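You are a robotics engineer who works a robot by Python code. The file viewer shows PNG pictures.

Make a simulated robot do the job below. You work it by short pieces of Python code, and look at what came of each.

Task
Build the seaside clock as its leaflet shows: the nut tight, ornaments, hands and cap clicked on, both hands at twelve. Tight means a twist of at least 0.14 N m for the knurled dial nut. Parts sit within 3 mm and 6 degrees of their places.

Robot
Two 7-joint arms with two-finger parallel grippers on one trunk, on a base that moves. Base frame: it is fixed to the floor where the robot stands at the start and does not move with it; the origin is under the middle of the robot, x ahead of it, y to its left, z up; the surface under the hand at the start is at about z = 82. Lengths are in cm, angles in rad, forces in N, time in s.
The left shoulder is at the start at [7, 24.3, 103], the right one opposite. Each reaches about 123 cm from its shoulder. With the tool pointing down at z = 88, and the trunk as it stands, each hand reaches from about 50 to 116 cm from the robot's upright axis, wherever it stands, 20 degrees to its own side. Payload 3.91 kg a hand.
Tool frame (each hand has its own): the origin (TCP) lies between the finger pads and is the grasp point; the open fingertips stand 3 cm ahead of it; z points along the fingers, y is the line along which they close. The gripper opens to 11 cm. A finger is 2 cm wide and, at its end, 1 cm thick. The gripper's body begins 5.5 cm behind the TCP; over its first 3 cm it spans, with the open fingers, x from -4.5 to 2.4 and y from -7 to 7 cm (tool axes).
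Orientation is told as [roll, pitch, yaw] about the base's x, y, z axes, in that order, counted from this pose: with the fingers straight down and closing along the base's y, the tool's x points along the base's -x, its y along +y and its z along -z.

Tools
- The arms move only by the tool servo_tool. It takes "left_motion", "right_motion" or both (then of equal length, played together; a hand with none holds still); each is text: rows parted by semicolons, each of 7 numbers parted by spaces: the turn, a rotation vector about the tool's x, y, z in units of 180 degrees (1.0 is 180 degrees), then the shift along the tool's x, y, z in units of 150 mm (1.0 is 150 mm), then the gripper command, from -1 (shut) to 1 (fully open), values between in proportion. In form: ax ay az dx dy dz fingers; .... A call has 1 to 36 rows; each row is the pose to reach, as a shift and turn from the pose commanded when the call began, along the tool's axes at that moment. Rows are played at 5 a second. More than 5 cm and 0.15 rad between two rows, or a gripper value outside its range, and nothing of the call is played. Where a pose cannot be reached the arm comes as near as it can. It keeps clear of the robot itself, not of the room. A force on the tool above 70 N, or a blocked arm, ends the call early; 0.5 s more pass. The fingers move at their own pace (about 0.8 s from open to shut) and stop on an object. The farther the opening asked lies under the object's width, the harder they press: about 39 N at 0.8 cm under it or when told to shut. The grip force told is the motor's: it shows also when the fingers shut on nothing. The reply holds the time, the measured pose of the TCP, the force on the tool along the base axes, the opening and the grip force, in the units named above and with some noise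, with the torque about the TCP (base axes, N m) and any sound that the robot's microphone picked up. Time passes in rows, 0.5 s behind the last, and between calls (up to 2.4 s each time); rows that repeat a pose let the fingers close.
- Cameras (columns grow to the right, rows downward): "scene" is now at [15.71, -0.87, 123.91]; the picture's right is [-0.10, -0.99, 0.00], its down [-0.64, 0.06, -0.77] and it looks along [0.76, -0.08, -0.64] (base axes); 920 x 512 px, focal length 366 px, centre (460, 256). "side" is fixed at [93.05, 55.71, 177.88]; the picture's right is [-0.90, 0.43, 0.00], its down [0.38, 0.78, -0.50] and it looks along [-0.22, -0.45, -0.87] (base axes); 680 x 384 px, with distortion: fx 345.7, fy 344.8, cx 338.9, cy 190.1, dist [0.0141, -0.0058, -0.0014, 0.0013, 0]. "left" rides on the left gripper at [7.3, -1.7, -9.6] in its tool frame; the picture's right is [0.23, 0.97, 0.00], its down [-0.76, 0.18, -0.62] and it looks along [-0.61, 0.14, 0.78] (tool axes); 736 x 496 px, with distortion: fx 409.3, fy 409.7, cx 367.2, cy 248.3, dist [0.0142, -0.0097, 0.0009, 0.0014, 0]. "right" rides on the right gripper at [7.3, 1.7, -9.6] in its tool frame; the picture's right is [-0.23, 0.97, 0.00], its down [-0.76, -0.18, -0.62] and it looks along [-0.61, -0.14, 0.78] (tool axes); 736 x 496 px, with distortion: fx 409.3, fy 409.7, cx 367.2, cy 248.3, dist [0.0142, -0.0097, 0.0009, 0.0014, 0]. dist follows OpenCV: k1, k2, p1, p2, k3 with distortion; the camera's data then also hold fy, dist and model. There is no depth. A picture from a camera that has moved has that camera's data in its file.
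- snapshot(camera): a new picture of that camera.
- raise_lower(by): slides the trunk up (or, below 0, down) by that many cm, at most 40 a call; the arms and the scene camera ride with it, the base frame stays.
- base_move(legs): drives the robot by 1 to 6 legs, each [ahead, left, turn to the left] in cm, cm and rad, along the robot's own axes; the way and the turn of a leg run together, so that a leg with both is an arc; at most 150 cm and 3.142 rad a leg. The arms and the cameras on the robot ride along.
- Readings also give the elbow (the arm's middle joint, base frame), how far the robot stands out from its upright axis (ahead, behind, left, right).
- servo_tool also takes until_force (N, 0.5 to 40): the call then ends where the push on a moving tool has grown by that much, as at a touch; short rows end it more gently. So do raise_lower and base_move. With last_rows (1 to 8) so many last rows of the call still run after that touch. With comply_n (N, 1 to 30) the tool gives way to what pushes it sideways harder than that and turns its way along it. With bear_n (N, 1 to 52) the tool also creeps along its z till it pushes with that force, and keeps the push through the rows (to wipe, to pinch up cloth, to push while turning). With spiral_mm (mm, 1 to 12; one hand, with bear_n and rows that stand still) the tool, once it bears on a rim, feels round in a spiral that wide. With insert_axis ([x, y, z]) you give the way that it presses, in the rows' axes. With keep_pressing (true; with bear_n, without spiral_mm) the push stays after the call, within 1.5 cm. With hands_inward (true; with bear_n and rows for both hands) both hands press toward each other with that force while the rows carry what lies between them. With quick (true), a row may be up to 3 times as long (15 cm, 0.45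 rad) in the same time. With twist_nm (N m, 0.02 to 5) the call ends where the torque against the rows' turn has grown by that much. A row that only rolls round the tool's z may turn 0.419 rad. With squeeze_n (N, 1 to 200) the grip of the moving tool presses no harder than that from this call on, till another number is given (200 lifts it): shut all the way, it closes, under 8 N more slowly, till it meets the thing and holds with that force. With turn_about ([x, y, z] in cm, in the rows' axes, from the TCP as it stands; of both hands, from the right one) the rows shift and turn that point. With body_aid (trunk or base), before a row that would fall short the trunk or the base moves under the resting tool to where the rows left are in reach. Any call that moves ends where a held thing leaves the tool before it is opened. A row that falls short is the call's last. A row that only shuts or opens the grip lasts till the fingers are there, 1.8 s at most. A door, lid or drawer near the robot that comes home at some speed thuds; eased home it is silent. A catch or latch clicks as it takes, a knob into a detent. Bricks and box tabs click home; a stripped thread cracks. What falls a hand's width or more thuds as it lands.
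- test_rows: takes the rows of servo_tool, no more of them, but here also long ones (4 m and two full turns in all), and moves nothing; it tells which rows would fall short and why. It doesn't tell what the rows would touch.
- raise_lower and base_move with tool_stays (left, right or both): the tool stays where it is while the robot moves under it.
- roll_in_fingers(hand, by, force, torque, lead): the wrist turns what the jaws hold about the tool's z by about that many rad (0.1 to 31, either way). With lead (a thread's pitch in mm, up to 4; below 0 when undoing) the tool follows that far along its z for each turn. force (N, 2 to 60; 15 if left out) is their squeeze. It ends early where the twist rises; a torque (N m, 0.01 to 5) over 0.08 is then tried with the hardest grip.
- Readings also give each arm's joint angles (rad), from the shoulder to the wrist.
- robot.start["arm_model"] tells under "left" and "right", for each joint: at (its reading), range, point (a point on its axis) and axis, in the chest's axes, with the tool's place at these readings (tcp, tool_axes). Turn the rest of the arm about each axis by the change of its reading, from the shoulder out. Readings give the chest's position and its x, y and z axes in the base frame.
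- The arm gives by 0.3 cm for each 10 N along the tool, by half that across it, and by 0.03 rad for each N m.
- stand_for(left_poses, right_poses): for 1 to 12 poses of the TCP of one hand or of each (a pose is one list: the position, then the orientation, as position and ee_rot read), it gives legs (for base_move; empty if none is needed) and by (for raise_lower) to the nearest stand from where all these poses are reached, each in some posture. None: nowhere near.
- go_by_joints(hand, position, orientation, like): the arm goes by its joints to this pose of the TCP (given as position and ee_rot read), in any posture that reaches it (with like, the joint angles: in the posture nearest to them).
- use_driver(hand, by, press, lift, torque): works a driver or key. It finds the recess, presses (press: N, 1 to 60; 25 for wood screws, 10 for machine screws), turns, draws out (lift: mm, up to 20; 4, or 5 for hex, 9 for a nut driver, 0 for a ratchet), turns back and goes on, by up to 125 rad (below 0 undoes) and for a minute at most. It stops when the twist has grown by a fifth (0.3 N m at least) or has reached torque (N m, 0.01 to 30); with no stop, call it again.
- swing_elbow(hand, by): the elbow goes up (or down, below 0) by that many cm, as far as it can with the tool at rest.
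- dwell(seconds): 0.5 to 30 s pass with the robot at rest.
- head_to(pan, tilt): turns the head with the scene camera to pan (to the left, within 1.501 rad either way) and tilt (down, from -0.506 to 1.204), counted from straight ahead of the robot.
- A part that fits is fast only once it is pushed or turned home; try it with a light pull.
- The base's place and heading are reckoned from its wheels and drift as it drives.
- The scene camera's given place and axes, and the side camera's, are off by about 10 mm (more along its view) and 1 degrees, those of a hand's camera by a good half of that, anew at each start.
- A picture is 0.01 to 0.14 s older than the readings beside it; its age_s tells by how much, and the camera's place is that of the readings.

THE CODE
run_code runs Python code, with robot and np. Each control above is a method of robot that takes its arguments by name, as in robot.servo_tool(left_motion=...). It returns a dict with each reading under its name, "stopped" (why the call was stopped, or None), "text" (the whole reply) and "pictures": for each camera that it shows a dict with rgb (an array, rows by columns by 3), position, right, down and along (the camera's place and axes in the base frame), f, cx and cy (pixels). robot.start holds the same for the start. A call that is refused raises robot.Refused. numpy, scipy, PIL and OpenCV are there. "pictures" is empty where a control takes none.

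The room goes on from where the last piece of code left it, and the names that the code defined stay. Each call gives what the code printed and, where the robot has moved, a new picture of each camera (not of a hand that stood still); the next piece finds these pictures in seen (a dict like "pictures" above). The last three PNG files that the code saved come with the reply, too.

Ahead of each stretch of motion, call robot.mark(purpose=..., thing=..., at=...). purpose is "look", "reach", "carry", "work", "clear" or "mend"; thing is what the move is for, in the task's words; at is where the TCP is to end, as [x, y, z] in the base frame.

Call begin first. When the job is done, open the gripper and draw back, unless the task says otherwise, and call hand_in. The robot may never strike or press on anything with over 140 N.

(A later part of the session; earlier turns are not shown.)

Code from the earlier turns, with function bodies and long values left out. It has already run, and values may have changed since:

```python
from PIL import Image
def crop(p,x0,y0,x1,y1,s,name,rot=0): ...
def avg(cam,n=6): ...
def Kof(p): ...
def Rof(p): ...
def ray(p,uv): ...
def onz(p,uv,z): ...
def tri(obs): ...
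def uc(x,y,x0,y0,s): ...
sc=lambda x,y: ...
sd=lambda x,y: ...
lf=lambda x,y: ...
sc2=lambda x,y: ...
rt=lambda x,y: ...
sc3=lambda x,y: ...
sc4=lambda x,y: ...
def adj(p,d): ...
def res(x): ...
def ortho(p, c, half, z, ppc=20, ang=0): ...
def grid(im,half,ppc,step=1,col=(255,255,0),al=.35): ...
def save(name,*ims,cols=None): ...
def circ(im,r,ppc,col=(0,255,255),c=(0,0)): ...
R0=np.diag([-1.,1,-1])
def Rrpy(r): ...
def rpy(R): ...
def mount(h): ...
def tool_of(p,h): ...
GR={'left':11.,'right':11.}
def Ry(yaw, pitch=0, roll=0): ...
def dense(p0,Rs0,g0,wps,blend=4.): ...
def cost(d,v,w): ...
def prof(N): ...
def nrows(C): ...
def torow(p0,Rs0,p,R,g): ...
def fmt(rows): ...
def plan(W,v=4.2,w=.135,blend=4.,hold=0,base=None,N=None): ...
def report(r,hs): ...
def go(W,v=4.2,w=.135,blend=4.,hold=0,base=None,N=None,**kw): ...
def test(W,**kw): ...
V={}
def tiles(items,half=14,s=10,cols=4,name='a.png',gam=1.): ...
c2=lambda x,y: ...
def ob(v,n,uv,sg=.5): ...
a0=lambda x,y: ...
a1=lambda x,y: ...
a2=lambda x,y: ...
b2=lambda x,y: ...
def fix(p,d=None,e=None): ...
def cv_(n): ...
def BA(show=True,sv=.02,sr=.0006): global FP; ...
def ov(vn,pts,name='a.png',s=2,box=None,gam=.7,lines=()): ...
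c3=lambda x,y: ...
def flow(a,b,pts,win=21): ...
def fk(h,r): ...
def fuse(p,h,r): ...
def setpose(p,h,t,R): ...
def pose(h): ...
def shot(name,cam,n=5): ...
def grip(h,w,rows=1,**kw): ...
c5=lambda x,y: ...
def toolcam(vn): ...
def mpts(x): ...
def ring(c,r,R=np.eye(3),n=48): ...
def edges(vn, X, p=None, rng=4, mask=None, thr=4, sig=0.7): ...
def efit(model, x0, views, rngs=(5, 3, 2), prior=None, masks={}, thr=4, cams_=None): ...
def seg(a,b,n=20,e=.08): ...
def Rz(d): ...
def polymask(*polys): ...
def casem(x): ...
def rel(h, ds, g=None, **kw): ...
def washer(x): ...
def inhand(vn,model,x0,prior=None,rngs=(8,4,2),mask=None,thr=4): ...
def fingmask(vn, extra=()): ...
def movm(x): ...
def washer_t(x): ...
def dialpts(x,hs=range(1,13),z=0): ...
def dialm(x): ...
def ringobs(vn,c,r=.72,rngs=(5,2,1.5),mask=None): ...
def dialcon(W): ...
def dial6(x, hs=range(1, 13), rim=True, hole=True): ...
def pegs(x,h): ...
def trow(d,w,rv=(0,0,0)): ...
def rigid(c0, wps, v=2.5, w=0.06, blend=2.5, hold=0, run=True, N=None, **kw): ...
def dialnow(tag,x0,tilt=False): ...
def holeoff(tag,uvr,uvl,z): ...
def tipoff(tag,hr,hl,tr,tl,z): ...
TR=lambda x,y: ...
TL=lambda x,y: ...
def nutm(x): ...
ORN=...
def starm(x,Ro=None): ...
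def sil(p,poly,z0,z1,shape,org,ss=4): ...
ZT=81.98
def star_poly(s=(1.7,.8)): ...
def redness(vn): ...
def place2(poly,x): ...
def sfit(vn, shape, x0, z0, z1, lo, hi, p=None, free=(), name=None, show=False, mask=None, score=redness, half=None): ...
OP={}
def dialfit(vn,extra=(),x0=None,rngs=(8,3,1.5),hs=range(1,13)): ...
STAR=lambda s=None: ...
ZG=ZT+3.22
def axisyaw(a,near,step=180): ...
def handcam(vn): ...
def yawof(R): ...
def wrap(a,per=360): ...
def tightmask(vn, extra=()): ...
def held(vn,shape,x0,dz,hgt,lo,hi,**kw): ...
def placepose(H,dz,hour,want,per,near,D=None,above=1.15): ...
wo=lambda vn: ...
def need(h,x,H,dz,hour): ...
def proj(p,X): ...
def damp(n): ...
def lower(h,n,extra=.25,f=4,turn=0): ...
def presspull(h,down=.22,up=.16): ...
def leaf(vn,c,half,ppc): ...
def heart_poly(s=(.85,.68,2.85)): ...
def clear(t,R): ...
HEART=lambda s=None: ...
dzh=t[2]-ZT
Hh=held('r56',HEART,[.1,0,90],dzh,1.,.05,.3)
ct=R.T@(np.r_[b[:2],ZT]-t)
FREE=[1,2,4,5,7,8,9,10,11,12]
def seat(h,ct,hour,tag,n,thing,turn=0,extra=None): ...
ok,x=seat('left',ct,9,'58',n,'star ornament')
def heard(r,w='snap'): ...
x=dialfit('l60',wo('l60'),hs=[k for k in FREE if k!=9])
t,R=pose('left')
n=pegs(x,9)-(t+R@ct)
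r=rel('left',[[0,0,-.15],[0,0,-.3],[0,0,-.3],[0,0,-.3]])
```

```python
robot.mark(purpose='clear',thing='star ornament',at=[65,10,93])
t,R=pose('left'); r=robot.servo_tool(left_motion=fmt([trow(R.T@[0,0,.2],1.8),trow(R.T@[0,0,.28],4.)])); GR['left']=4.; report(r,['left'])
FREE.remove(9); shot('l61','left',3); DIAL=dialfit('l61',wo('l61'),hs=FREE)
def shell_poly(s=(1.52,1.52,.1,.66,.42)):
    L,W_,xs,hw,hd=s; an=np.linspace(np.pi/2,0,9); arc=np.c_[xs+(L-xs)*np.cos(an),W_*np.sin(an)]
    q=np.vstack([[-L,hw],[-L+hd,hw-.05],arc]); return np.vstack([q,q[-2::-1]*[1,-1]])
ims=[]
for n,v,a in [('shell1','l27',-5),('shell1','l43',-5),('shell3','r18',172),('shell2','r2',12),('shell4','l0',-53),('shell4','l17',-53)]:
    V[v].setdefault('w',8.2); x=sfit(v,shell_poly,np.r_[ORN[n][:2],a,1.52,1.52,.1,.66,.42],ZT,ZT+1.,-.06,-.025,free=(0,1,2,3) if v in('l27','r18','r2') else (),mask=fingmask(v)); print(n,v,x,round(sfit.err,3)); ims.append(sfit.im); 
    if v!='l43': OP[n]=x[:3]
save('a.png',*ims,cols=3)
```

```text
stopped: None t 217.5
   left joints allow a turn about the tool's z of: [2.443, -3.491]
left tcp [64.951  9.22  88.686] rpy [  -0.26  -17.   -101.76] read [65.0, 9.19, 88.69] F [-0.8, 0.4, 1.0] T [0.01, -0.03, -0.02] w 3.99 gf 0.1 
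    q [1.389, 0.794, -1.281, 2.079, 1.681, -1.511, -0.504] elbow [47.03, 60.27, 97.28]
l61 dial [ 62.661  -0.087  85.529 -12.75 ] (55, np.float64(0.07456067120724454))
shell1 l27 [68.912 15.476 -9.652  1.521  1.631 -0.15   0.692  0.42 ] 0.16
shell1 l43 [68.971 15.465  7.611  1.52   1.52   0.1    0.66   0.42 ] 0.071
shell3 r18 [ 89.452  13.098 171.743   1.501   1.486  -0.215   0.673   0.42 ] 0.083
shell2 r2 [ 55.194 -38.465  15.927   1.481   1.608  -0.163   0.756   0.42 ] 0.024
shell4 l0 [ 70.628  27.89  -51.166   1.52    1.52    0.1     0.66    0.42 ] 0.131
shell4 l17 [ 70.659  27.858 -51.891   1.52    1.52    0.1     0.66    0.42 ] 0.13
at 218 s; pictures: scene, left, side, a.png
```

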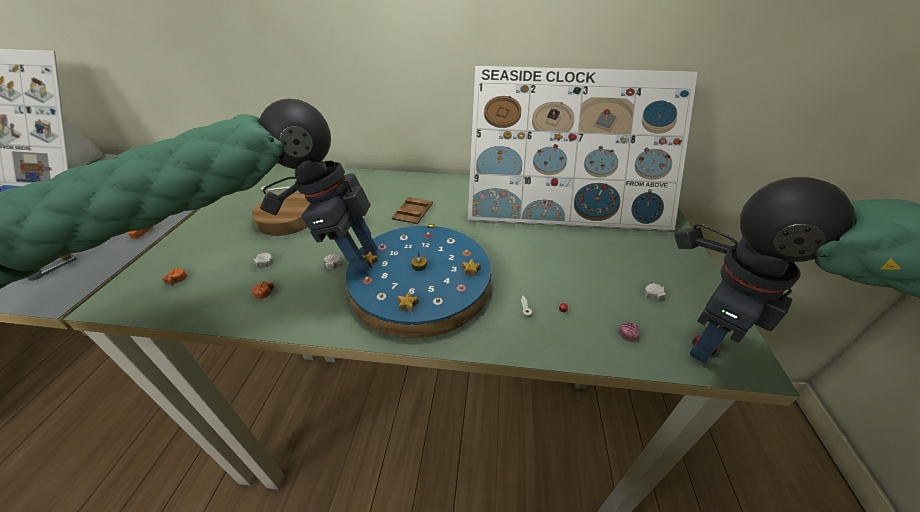

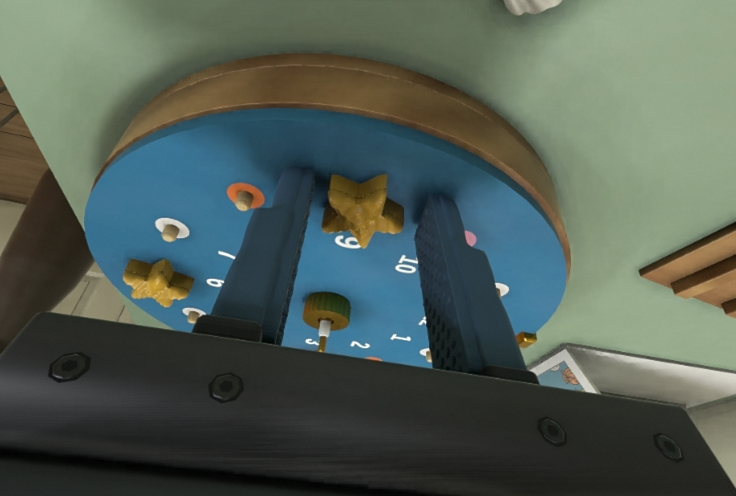

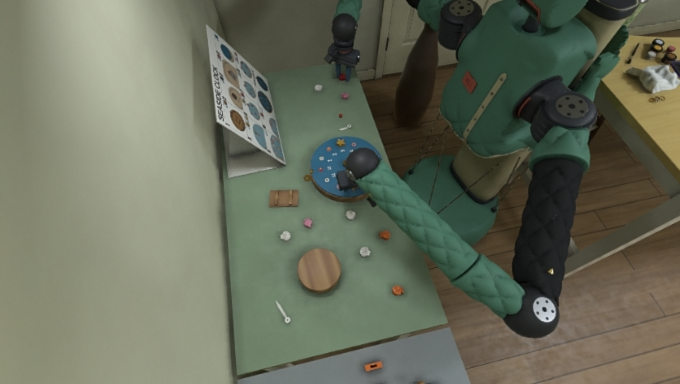

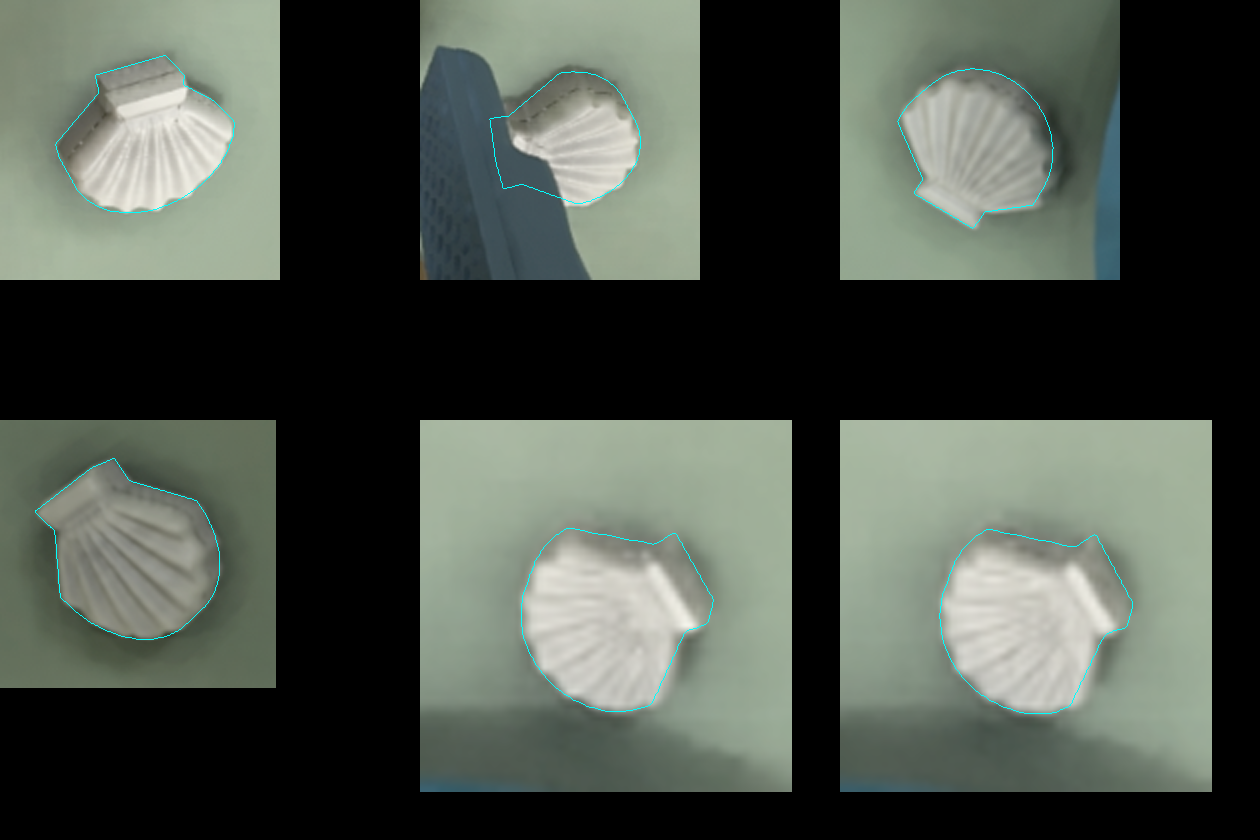

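```python
SHELL=lambda s=None: shell_poly((1.5,1.58,-.17,.71,.42))
DIAL=np.array([62.58,-.1,85.52,-12.7])
def ctof(H,dz): return R0@np.r_[H[:2],-dz]
tl,Rl=pose('left'); tr,_=pose('right'); s4=OP['shell4']; y4=axisyaw(s4[2],-140)
P_,yw=placepose(Hh,dzh,12,0,360,-103); print(P_,yw)
robot.mark(purpose='carry',thing='heart ornament',at=list(P_-[0,0,1.15]))
r=go({'right':[(tr+[.5,.7,6.3],Ry(-138)),(P_+[-1,-1.5,1.7],Ry(yw)),(P_,Ry(yw))],
      'left':[(tl-Rl@[0,0,3.5],None,4.),([s4[0]-.5,s4[1]-2,91.5],Ry(y4+4,1),4.2),([s4[0],s4[1],87.8],Ry(y4),4.2)]},blend=2.5,hold=1)
shot('r62','right'); shot('l62','left'); x=dialfit('r62',wo('r62'),hs=[k for k in FREE if k!=12]); t,R=pose('right'); ct=ctof(Hh,dzh); n=pegs(x,12)-(t+R@ct); tn=wrap(x[3]-Hh[2]-yawof(R)); print('need',n,'turn',tn)
ov('r62',[pegs(x,12)+[0,0,.6]],lines=dial6(x),s=1.5,box=(0,0,736,400))
s4=sfit('l62',SHELL,s4,ZT,ZT+1.,-.06,-.025,mask=fingmask('l62')); print(s4,sfit.err); save('b.png',sfit.im)
```

```text
[71.024 -1.865 89.903] -103.04633320298319
stopped: None t 221.7
   left joints allow a turn about the tool's z of: [1.396, -4.363] | right joints allow a turn about the tool's z of: [2.967, -2.967]
right tcp [71.001 -1.834 89.772] rpy [   0.01   -0.12 -103.14] read [71.04, -1.74, 89.85] F [-0.3, 0.0, -0.5] T [-0.01, -0.02, 0.0] w 2.93 gf 27.6 
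    q [1.504, 0.545, -1.388, 1.89, -1.588, 1.728, -0.003] elbow [54.98, -48.82, 101.66]
left tcp [70.449 27.766 87.874] rpy [   0.22    0.38 -142.14] read [70.43, 27.66, 87.89] F [0.0, 0.4, 0.0] T [0.0, 0.02, -0.03] w 4.09 gf 0.0 
    q [1.412, 0.983, -1.306, 2.002, 1.531, -1.723, -1.477] elbow [39.61, 67.23, 100.21]
r62 dial [ 62.459  -0.089  85.514 -12.851] (136, np.float64(0.19158434838324914))
need [-0.102 -0.036 -1.026] turn -0.05920950893431609
[ 70.678  27.856 -46.729] 0.046918850775638496
at 222 s; pictures: scene, right, left, side, a.png, b.png
```

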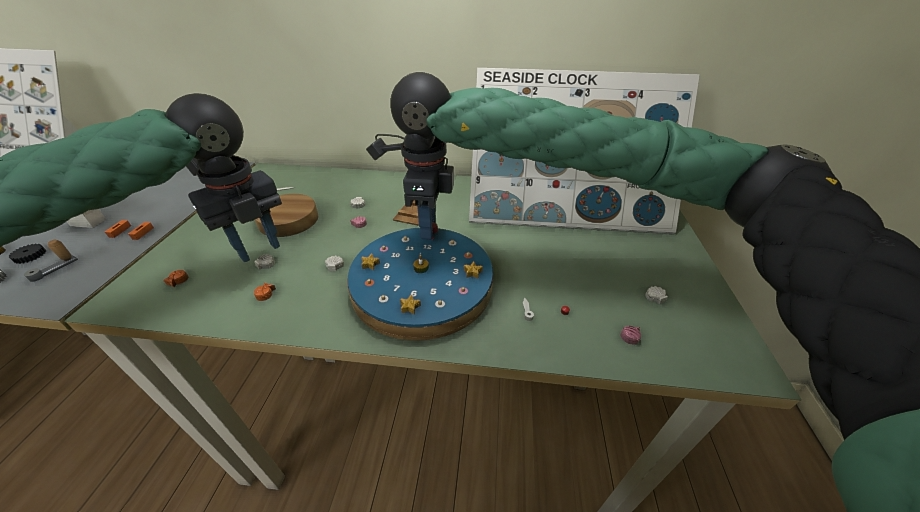

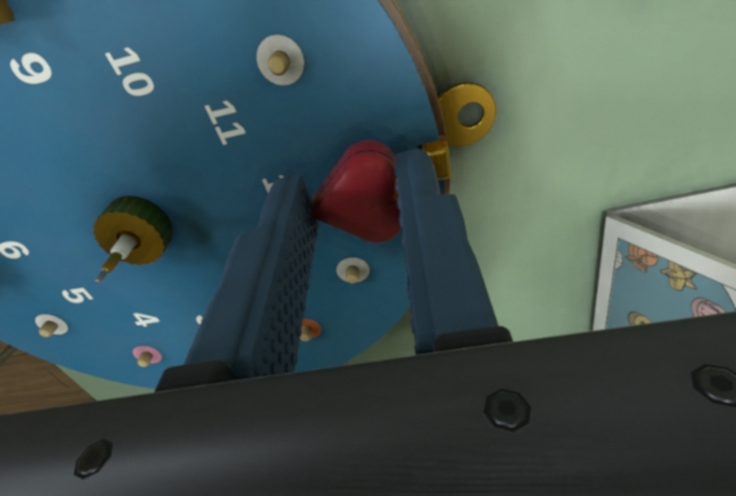

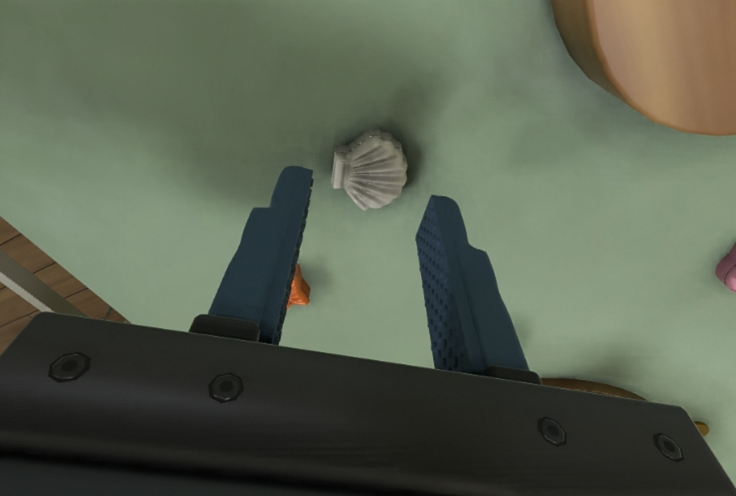

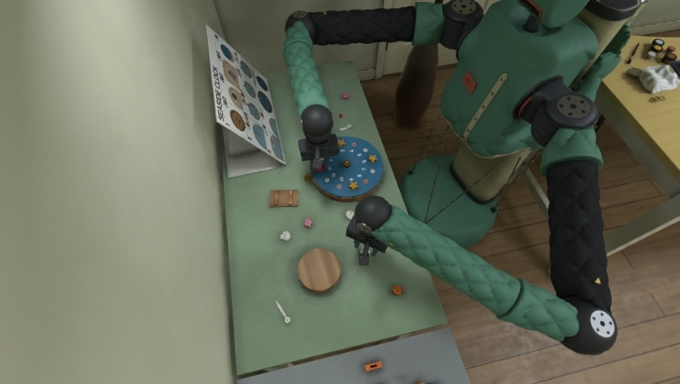

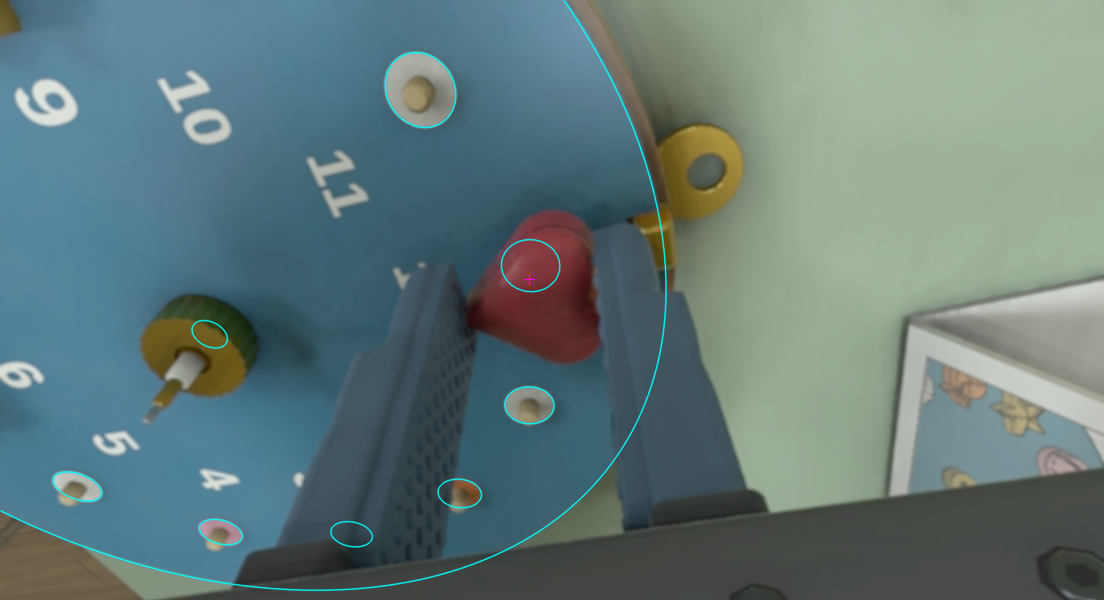

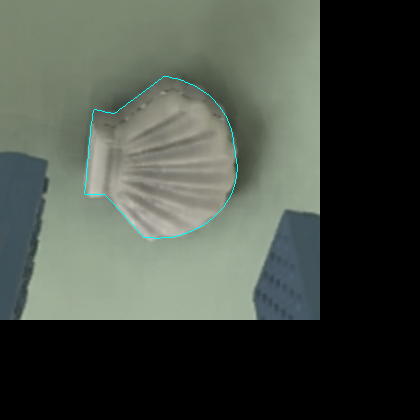

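```python
print(pose('right')[0], pose('left')[0], GR, DIAL, FREE, ct, n, Hh, dzh)
```

```text
[71.001 -1.834 89.772] [70.449 27.766 87.874] {'left': np.float64(4.2), 'right': np.float64(1.8)} [ 62.58  -0.1   85.52 -12.7 ] [1, 2, 4, 5, 7, 8, 10, 11, 12] [-0.135 -0.024  3.233] [-0.102 -0.036 -1.026] [ 0.135 -0.024 90.346] 3.2328516793189834
at 222 s; pictures: none, as the robot has not moved
```

```python
shot('r50','right'); shot('l50','left'); shot('sc50','scene'); shot('sd50','side')
x=dialfit('r50',wo('r50'),hs=[k for k in FREE if k!=12]); t,R=pose('right'); n=pegs(x,12)-(t+R@ct); print(n)
Image.fromarray(V['r50']['rgb']).save('a.png'); Image.fromarray(V['l50']['rgb']).save('b.png'); Image.fromarray(V['sc50']['rgb']).save('c.png')
```

```text
r50 dial [ 62.459  -0.089  85.514 -12.853] (136, np.float64(0.19006923171307258))
[-0.102 -0.036 -1.026]
at 222 s; pictures: a.png, b.png, c.png
```

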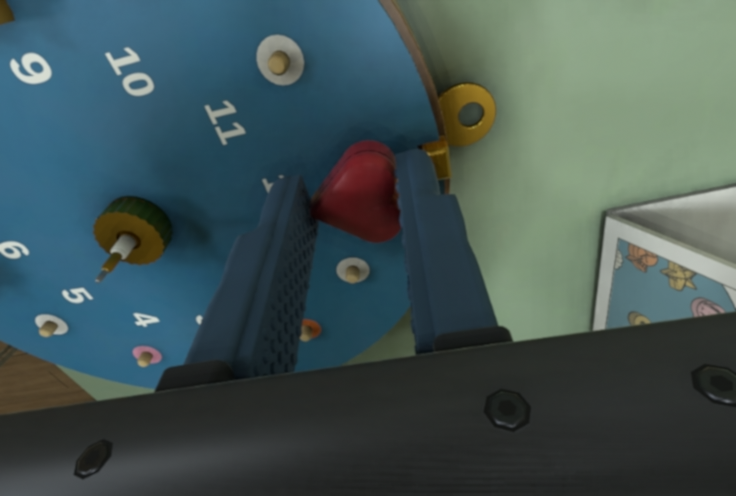

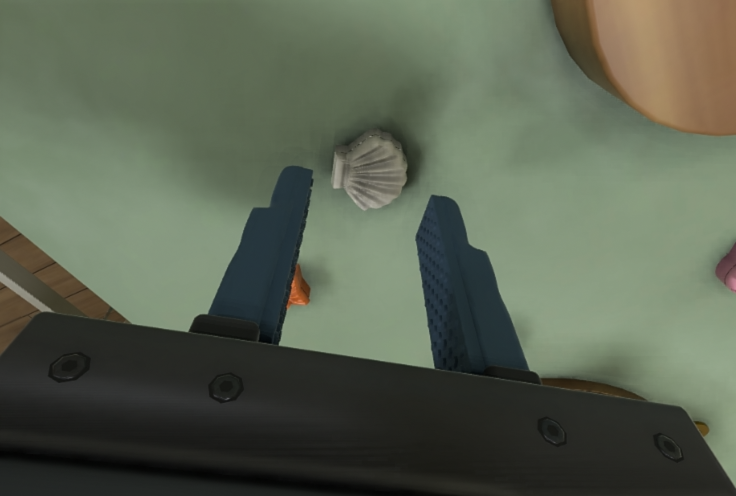

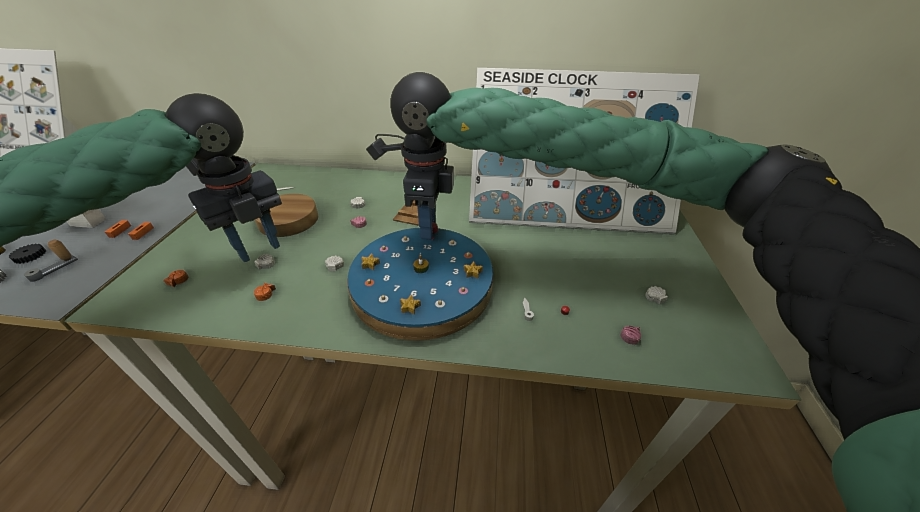

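```python
def seat(h,ct,hour,tag,n,thing,turn=0,extra=None,ref=None):
    hs=[k for k in FREE if k!=hour]
    def nd(vn):
        shot(vn,h,3); x=(ref or (lambda vn:dialfit(vn,(extra or wo)(vn),hs=hs)))(vn); t,R=pose(h); n=pegs(x,hour)-(t+R@ct); print('need',n); return n,x
    t,R=pose(h); robot.mark(purpose='work',thing=thing,at=list(t+n))
    r=lower(h,n,extra=.42,f=8,turn=turn); snap=bool(heard(r)); n,x=nd(h[0]+tag+'a')
    return snap,n,x
ok,n,x=seat('right',ct,12,'51',n,'heart')
print(ok)
```

```text
stopped: stopped in row 6 (right hand): the force on the tool changed by as much as was asked; the commanded pose now lies on the row's line, as far along as the tool got t 223.4
   right joints allow a turn about the tool's z of: [2.967, -2.967] | stopped in row 6 (right hand): the force on the tool changed by as much as was asked; the commanded pose now lies on the row's line, as far along as the tool got
right tcp [70.973 -2.012 89.171] rpy [   0.05   -0.12 -103.08] read [70.95, -1.92, 89.17] F [1.1, 0.5, 2.4] T [0.01, -0.04, -0.01] w 2.93 gf 27.1 
    q [1.497, 0.546, -1.391, 1.892, -1.595, 1.723, -0.005] elbow [55.25, -49.45, 101.34]
r51a dial [ 62.46   -0.164  85.456 -12.8  ] (126, np.float64(0.22445002137476217))
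need [-0.074  0.076 -0.482]
False
at 223 s; pictures: scene, right, side
```

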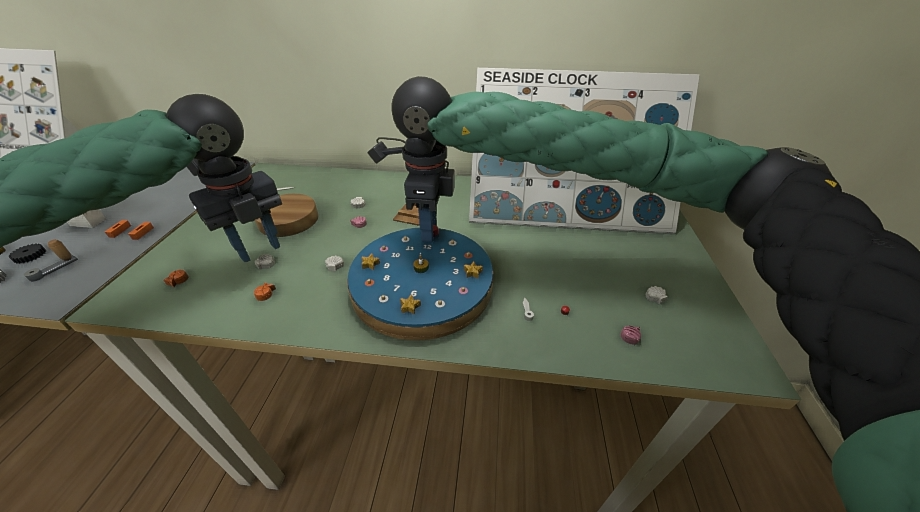

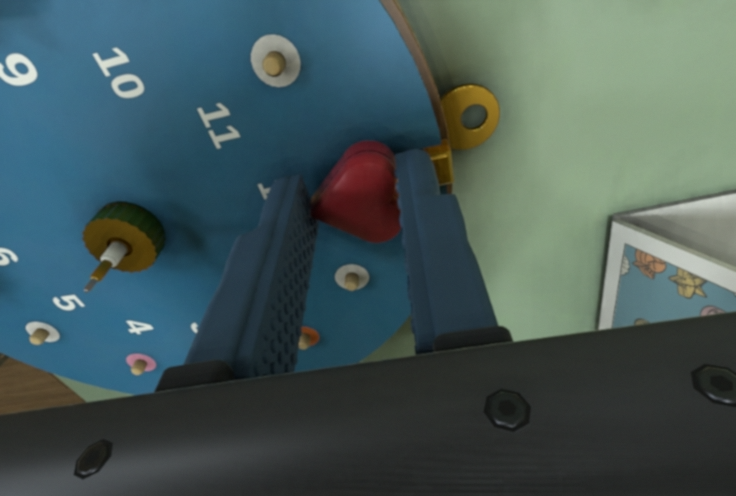

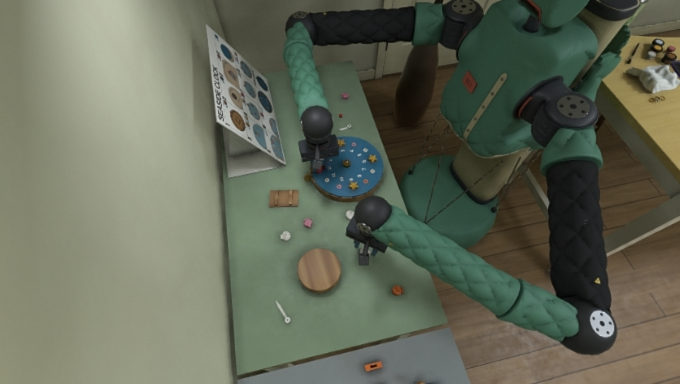

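```python
def spiral(h,ct,hour,tag,mm=2.5,bear=10,ref=None):
    hs=[k for k in FREE if k!=hour]; t,R=pose(h); ax=R.T@[0,0,-1]
    r=robot.servo_tool(**{h+'_motion':fmt([trow([0,0,0],GR[h])]*2)},bear_n=bear,spiral_mm=mm,**({} if ax[2]>.999 else {'insert_axis':list(ax)})); report(r,[h]); snap=bool(heard(r))
    vn=h[0]+tag+'b'; shot(vn,h,3); x=(ref or (lambda vn:dialfit(vn,wo(vn),hs=hs)))(vn); t,R=pose(h); n=pegs(x,hour)-(t+R@ct); print('need',n); return snap,n,x
ok,n,x=spiral('right',ct,12,'51'); print(ok)
```

```text
stopped: stopped in row 2 (right hand): it sank and bears again, or is held from two sides; the commanded pose is now the measured one t 226.7
   right joints allow a turn about the tool's z of: [2.967, -2.967] | the right tool went since the first touch: [-0.12, -0.02, -0.58] | heard: snap | stopped in row 2 (right hand): it sank and bears again, or is held from two sides; the commanded pose is now the measured one
right tcp [70.754 -1.996 88.618] rpy [  -0.33   -0.14 -103.15] read [70.8, -1.98, 88.66] F [0.1, -0.3, 1.3] T [0.03, -0.04, 0.01] w 2.93 gf 26.8 
    q [1.491, 0.548, -1.393, 1.894, -1.597, 1.719, -0.005] elbow [54.92, -49.09, 101.03]
r51b dial [ 62.43   -0.118  85.514 -12.93 ] (112, np.float64(0.20371805609856233))
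need [0.132 0.083 0.129]
True
at 227 s; pictures: scene, right, side
```

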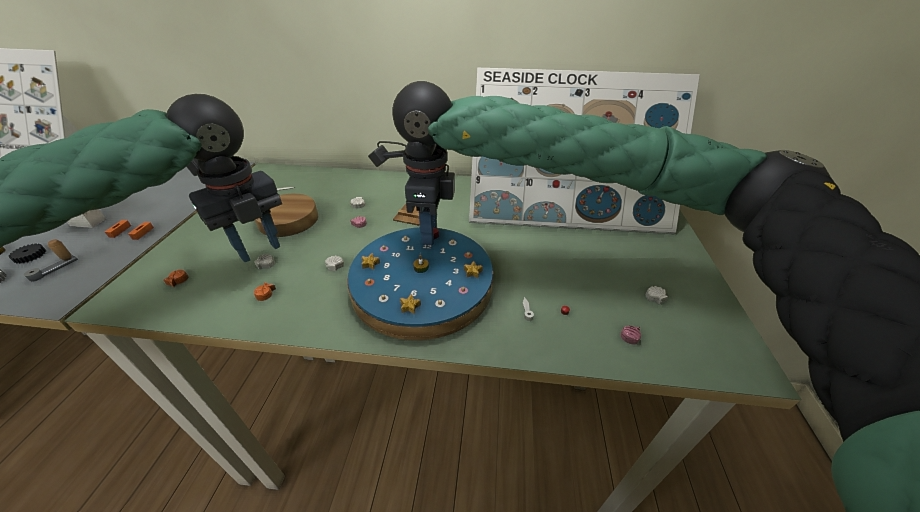

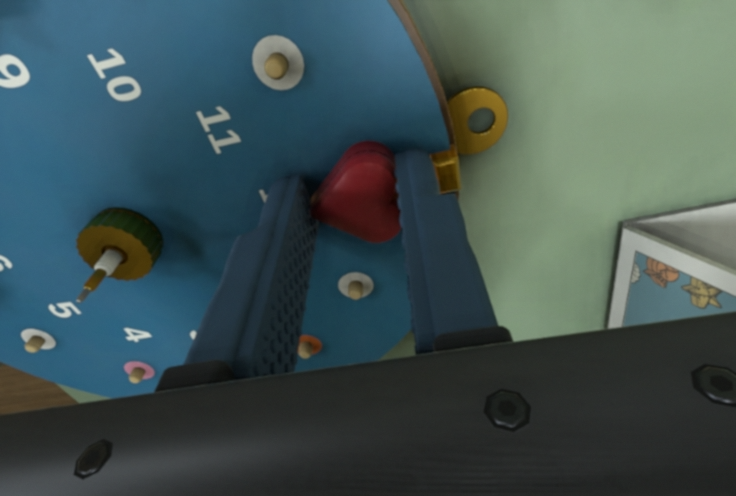

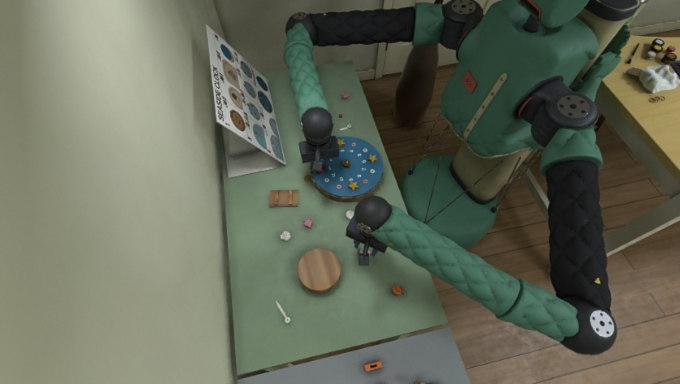

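```python
FREE.remove(12); DIAL=np.array([62.46,-.11,85.52,-12.85])
t,R=pose('right'); robot.mark(purpose='clear',thing='heart',at=list(t+[0,0,3]))
r=robot.servo_tool(right_motion=fmt([trow([0,0,0],3.5),trow([0,0,0],3.5),trow([0,0,-.05],3.5),trow([0,0,-.5],3.5),trow([0,0,-1.5],3.5)])); GR['right']=3.5; report(r,['right'])
t,R=pose('right'); tl,Rl=pose('left')
s4=sfit('l50',SHELL,[70.68,27.86,-46.7],ZT,ZT+1,-.06,-.025); print(s4,sfit.err)
robot.mark(purpose='reach',thing='white shell',at=[s4[0],s4[1],ZG])
W={'right':[(t+[0,0,3],None,3.6),((62,-22,93),Ry(-90),4.2),((55.1,-38.4,87.9),Ry(-74),4.2)],
   'left':[((s4[0],s4[1],86.8),Ry(s4[2]-90),4.2),((s4[0],s4[1],ZG),Ry(s4[2]-90),4.2)]}
test(W); r=go(W)
shot('r52','right'); shot('l52','left')
s2=sfit('r52',SHELL,[55.19,-38.47,15.9],ZT,ZT+1,-.06,-.025,mask=fingmask('r52')); print(s2,sfit.err); a=sfit.im
s4b=sfit('l52',SHELL,s4,ZT,ZT+1,-.06,-.025,mask=tightmask('l52')); print(s4b,sfit.err); save('a.png',a,sfit.im)
```

```text
stopped: None t 228.7
   right joints allow a turn about the tool's z of: [2.967, -2.967]
right tcp [70.995 -2.116 90.108] rpy [  -0.33   -0.23 -103.17] read [70.96, -2.15, 90.02] F [0.9, -0.1, 0.7] T [0.03, 0.0, -0.02] w 3.51 gf 0.0 
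    q [1.506, 0.548, -1.381, 1.89, -1.578, 1.735, -0.007] elbow [55.16, -49.29, 101.54]
[ 70.677  27.857 -46.778] 0.049363186102087925
12 rows: every row is in reach
stopped: None t 232.2
   left joints allow a turn about the tool's z of: [1.571, -4.363] | right joints allow a turn about the tool's z of: [3.84, -2.094]
right tcp [ 55.439 -38.162  87.623] rpy [  0.06   0.08 -74.01] read [55.4, -38.16, 87.61] F [-0.3, -0.5, 0.1] T [0.01, 0.01, -0.01] w 4.24 gf 0.1 
    q [1.342, 1.344, -1.265, 2.295, -1.56, 1.66, -0.908] elbow [22.44, -76.23, 102.13]
left tcp [70.722 27.921 85.299] rpy [   0.22   -0.04 -136.91] read [70.75, 27.87, 85.29] F [-0.3, -0.2, 0.5] T [0.02, 0.03, -0.01] w 4.09 gf 0.0 
    q [1.368, 0.984, -1.318, 1.991, 1.497, -1.684, -1.403] elbow [39.11, 67.36, 99.3]
[ 55.302 -38.541  14.969] 0.03314371348457366
[ 70.809  27.948 -46.379] 0.052446139547443864
at 232 s; pictures: scene, right, left, side, a.png
```

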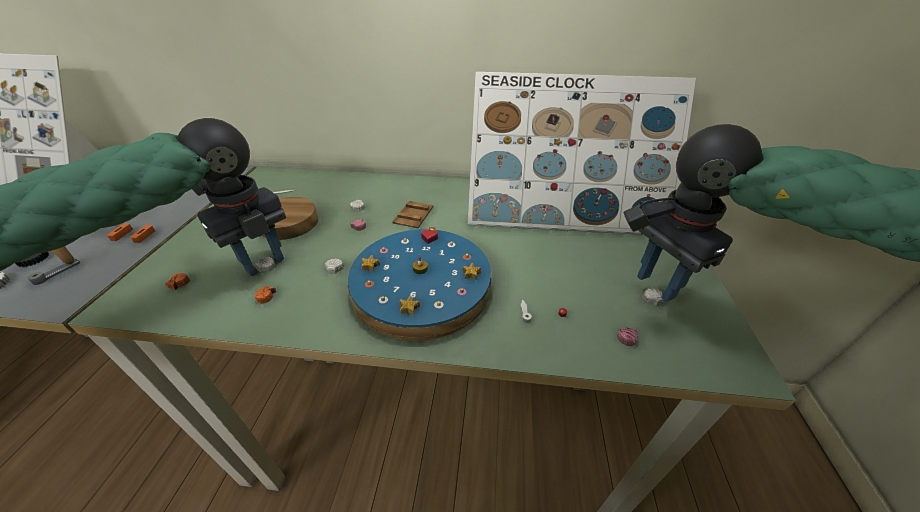

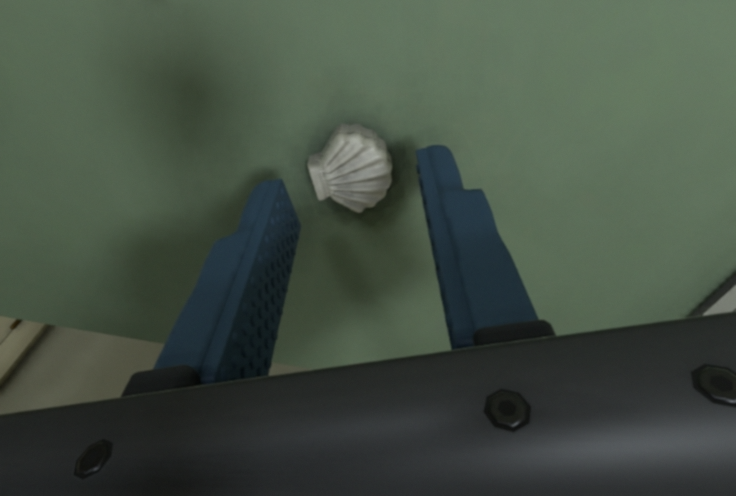

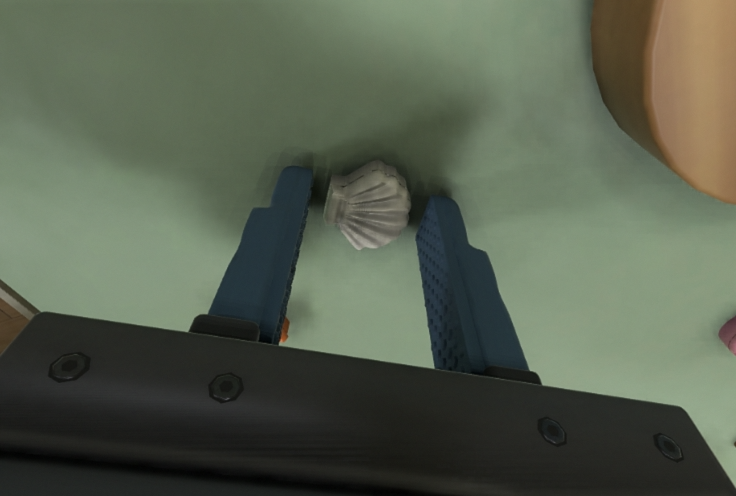

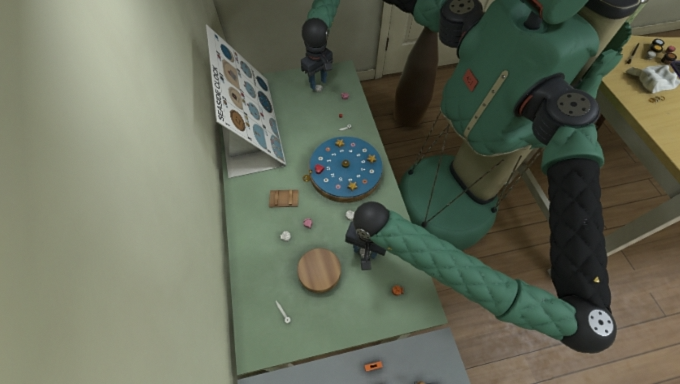

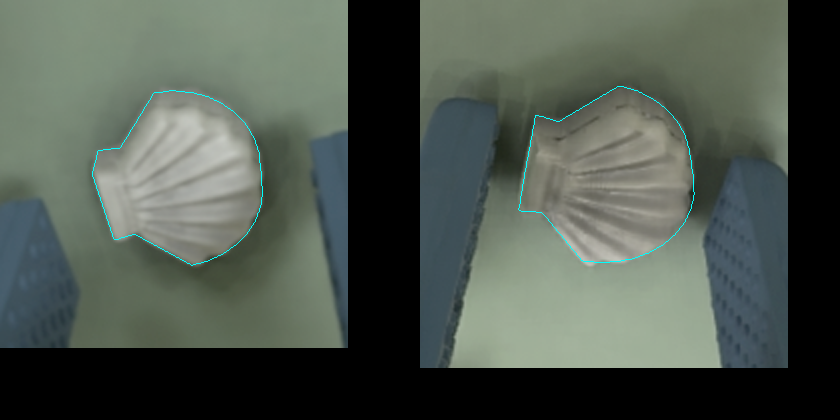

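```python
robot.mark(purpose='reach',thing='white shell',at=list(pose('left')[0]))
r=grip('left',1.8,squeeze_n=30)
shot('l53','left'); t,R=pose('left'); dzl=t[2]-ZT; print(dzl)
Hl=held('l53',SHELL,[0,0,90],dzl,1.0,-.06,-.025); save('a.png',sfit.im)
print(placepose(Hl,dzl,7,0,360,-103))
```

```text
stopped: None t 233.2
   left joints allow a turn about the tool's z of: [1.571, -4.363]
left tcp [70.701 27.901 85.235] rpy [   0.     -0.1  -136.87] read [70.75, 27.9, 85.24] F [0.0, 0.3, 0.1] T [0.01, 0.01, 0.04] w 2.97 gf 27.5 
    q [1.368, 0.984, -1.318, 1.99, 1.497, -1.688, -1.403] elbow [39.11, 67.36, 99.3]
3.255194074803015
held [-0.061  0.011 89.755] err 0.036
(array([56.131,  5.682, 89.925]), np.float64(-102.60511675126))
at 233 s; pictures: scene, left, side, a.png
```

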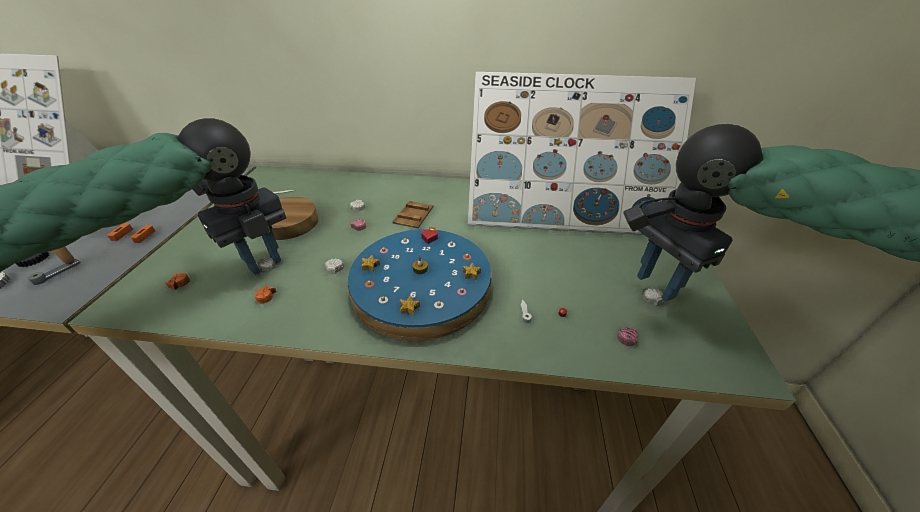

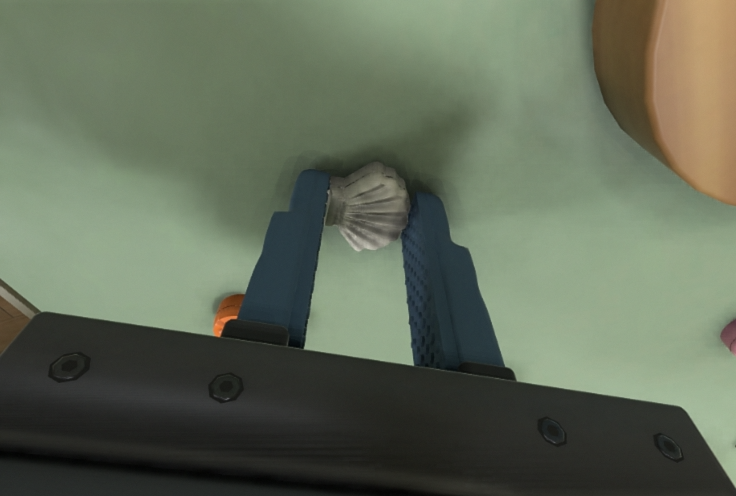

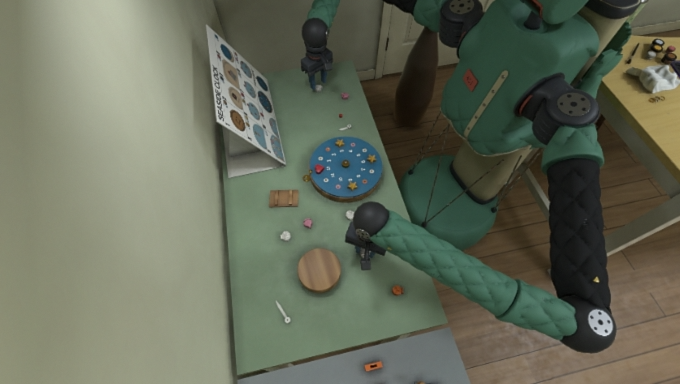

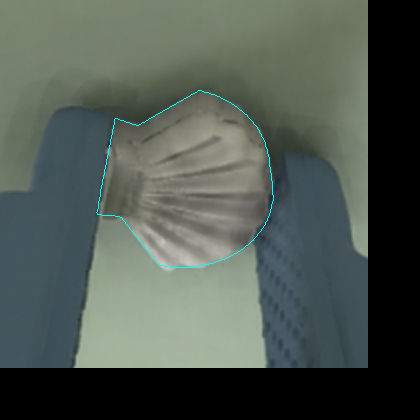

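```python
pp,yw=placepose(Hl,dzl,7,0,360,-103); t,R=pose('left')
robot.mark(purpose='carry',thing='white shell',at=list(pp))
W={'left':[(t+[-.3,-.5,4.5],None,None),((58.5,9.5,92),Ry(yw),None),(pp+[0,0,1.2],Ry(yw),None),(pp,Ry(yw),None)],
   'right':[((s2[0],s2[1],86.8),Ry(s2[2]-90),4.2),((s2[0],s2[1],ZG),Ry(s2[2]-90),4.2)]}
test(W); r=go(W)
def hover(h,tag,shape,H,dz,hour,lo,hi,want=0,per=360,ref=None,**kw):
    vn=h[0]+tag; shot(vn,h); H2=held(vn,shape,H,dz,1.0,lo,hi,**kw); save('a.png',sfit.im)
    x=(ref or (lambda vn:dialfit(vn,wo(vn),hs=[k for k in FREE if k!=hour])))(vn); t,R=pose(h); n=pegs(x,hour)-(t+R@ctof(H2,dz)); tn=wrap(x[3]+want-(yawof(R)+H2[2]),per); print('need',n,'turn',tn); return H2,x,n,tn
H2,x,n,tn=hover('left','54',SHELL,Hl,dzl,7,-.06,-.025)
```

```text
9 rows: every row is in reach
stopped: None t 235.4
   left joints allow a turn about the tool's z of: [2.618, -3.142] | right joints allow a turn about the tool's z of: [3.84, -2.094]
left tcp [56.298  5.679 89.718] rpy [  -0.06    0.36 -102.63] read [56.28, 5.57, 89.69] F [-0.2, 0.6, -0.2] T [0.0, 0.04, 0.02] w 2.97 gf 26.8 
    q [1.435, 0.663, -1.325, 2.243, 1.58, -1.768, -0.225] elbow [51.66, 54.79, 99.52]
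right tcp [ 54.88  -38.736  85.127] rpy [ -0.05   0.25 -75.03] read [54.84, -38.71, 85.09] F [-0.3, -0.6, -0.1] T [0.02, 0.03, 0.01] w 4.24 gf 0.1 
    q [1.307, 1.361, -1.281, 2.304, -1.595, 1.625, -0.899] elbow [21.68, -76.44, 101.96]
held [-0.057 -0.004 90.222] err 0.518
l54 dial [ 62.851  -0.136  85.573 -12.869] (109, np.float64(0.07897435952202765))
need [ 0.24  -0.041 -0.89 ] turn -0.45983546870516534
at 235 s; pictures: scene, right, left, side, a.png
```

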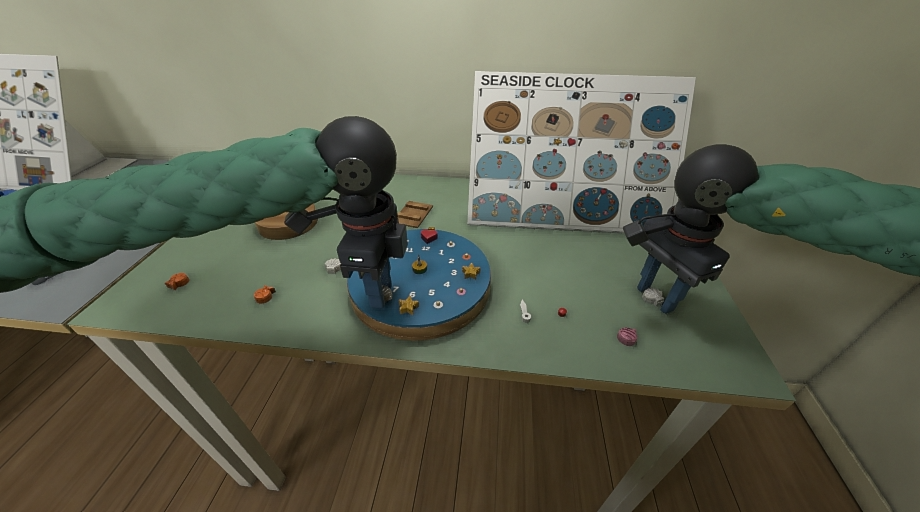

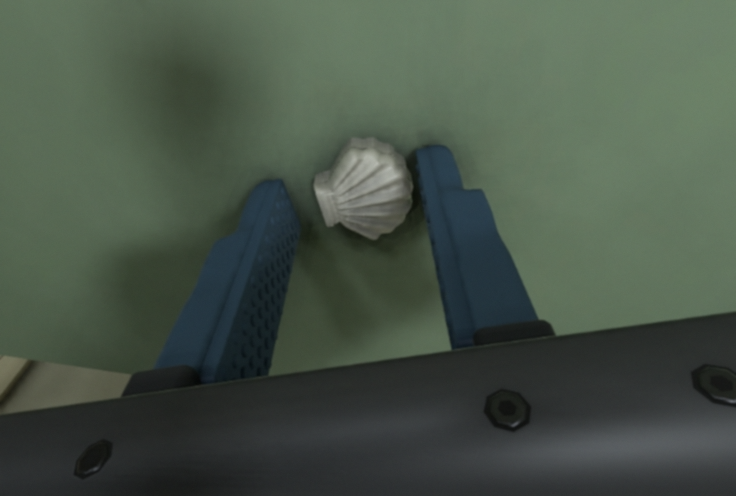

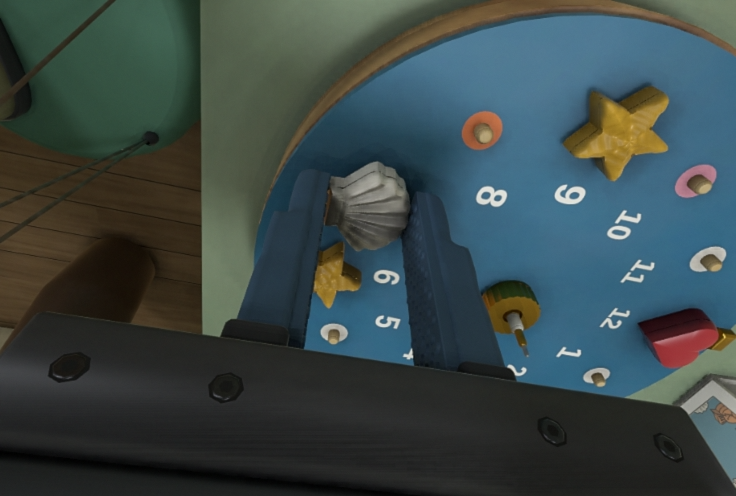

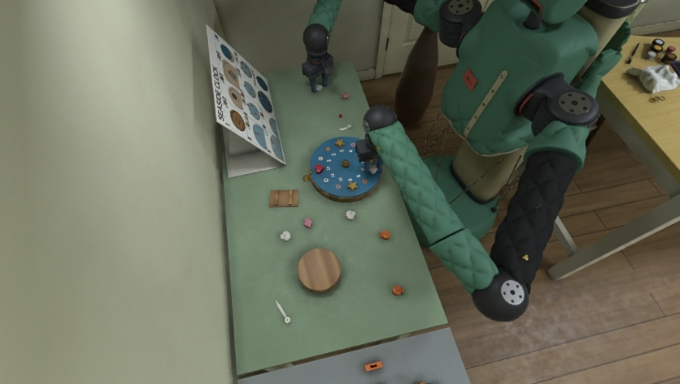

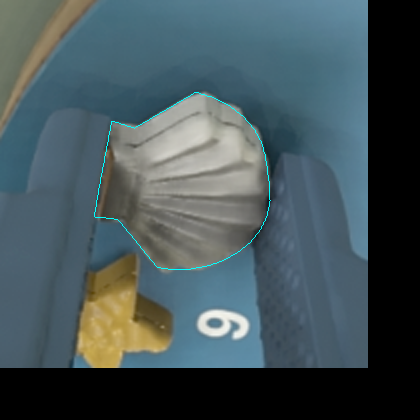

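```python
ctl=ctof(H2,dzl)
ok,n,x=seat('left',ctl,7,'55',n+[.08,0,0],'white shell',turn=tn); print(ok)
```

```text
stopped: stopped in row 5 (left hand): the force on the tool changed by as much as was asked; the commanded pose now lies on the row's line, as far along as the tool got t 236.9
   left joints allow a turn about the tool's z of: [2.618, -3.142] | stopped in row 5 (left hand): the force on the tool changed by as much as was asked; the commanded pose now lies on the row's line, as far along as the tool got
left tcp [56.422  5.598 89.313] rpy [  -0.02    0.29 -102.73] read [56.35, 5.59, 89.3] F [0.8, 0.1, 0.9] T [0.0, -0.03, 0.01] w 2.97 gf 26.4 
    q [1.429, 0.663, -1.326, 2.239, 1.573, -1.766, -0.23] elbow [51.46, 54.71, 99.37]
l55a dial [ 62.811  -0.146  85.481 -12.907] (103, np.float64(0.08775284955328527))
need [ 0.078  0.037 -0.577]
False
at 237 s; pictures: scene, left, side
```

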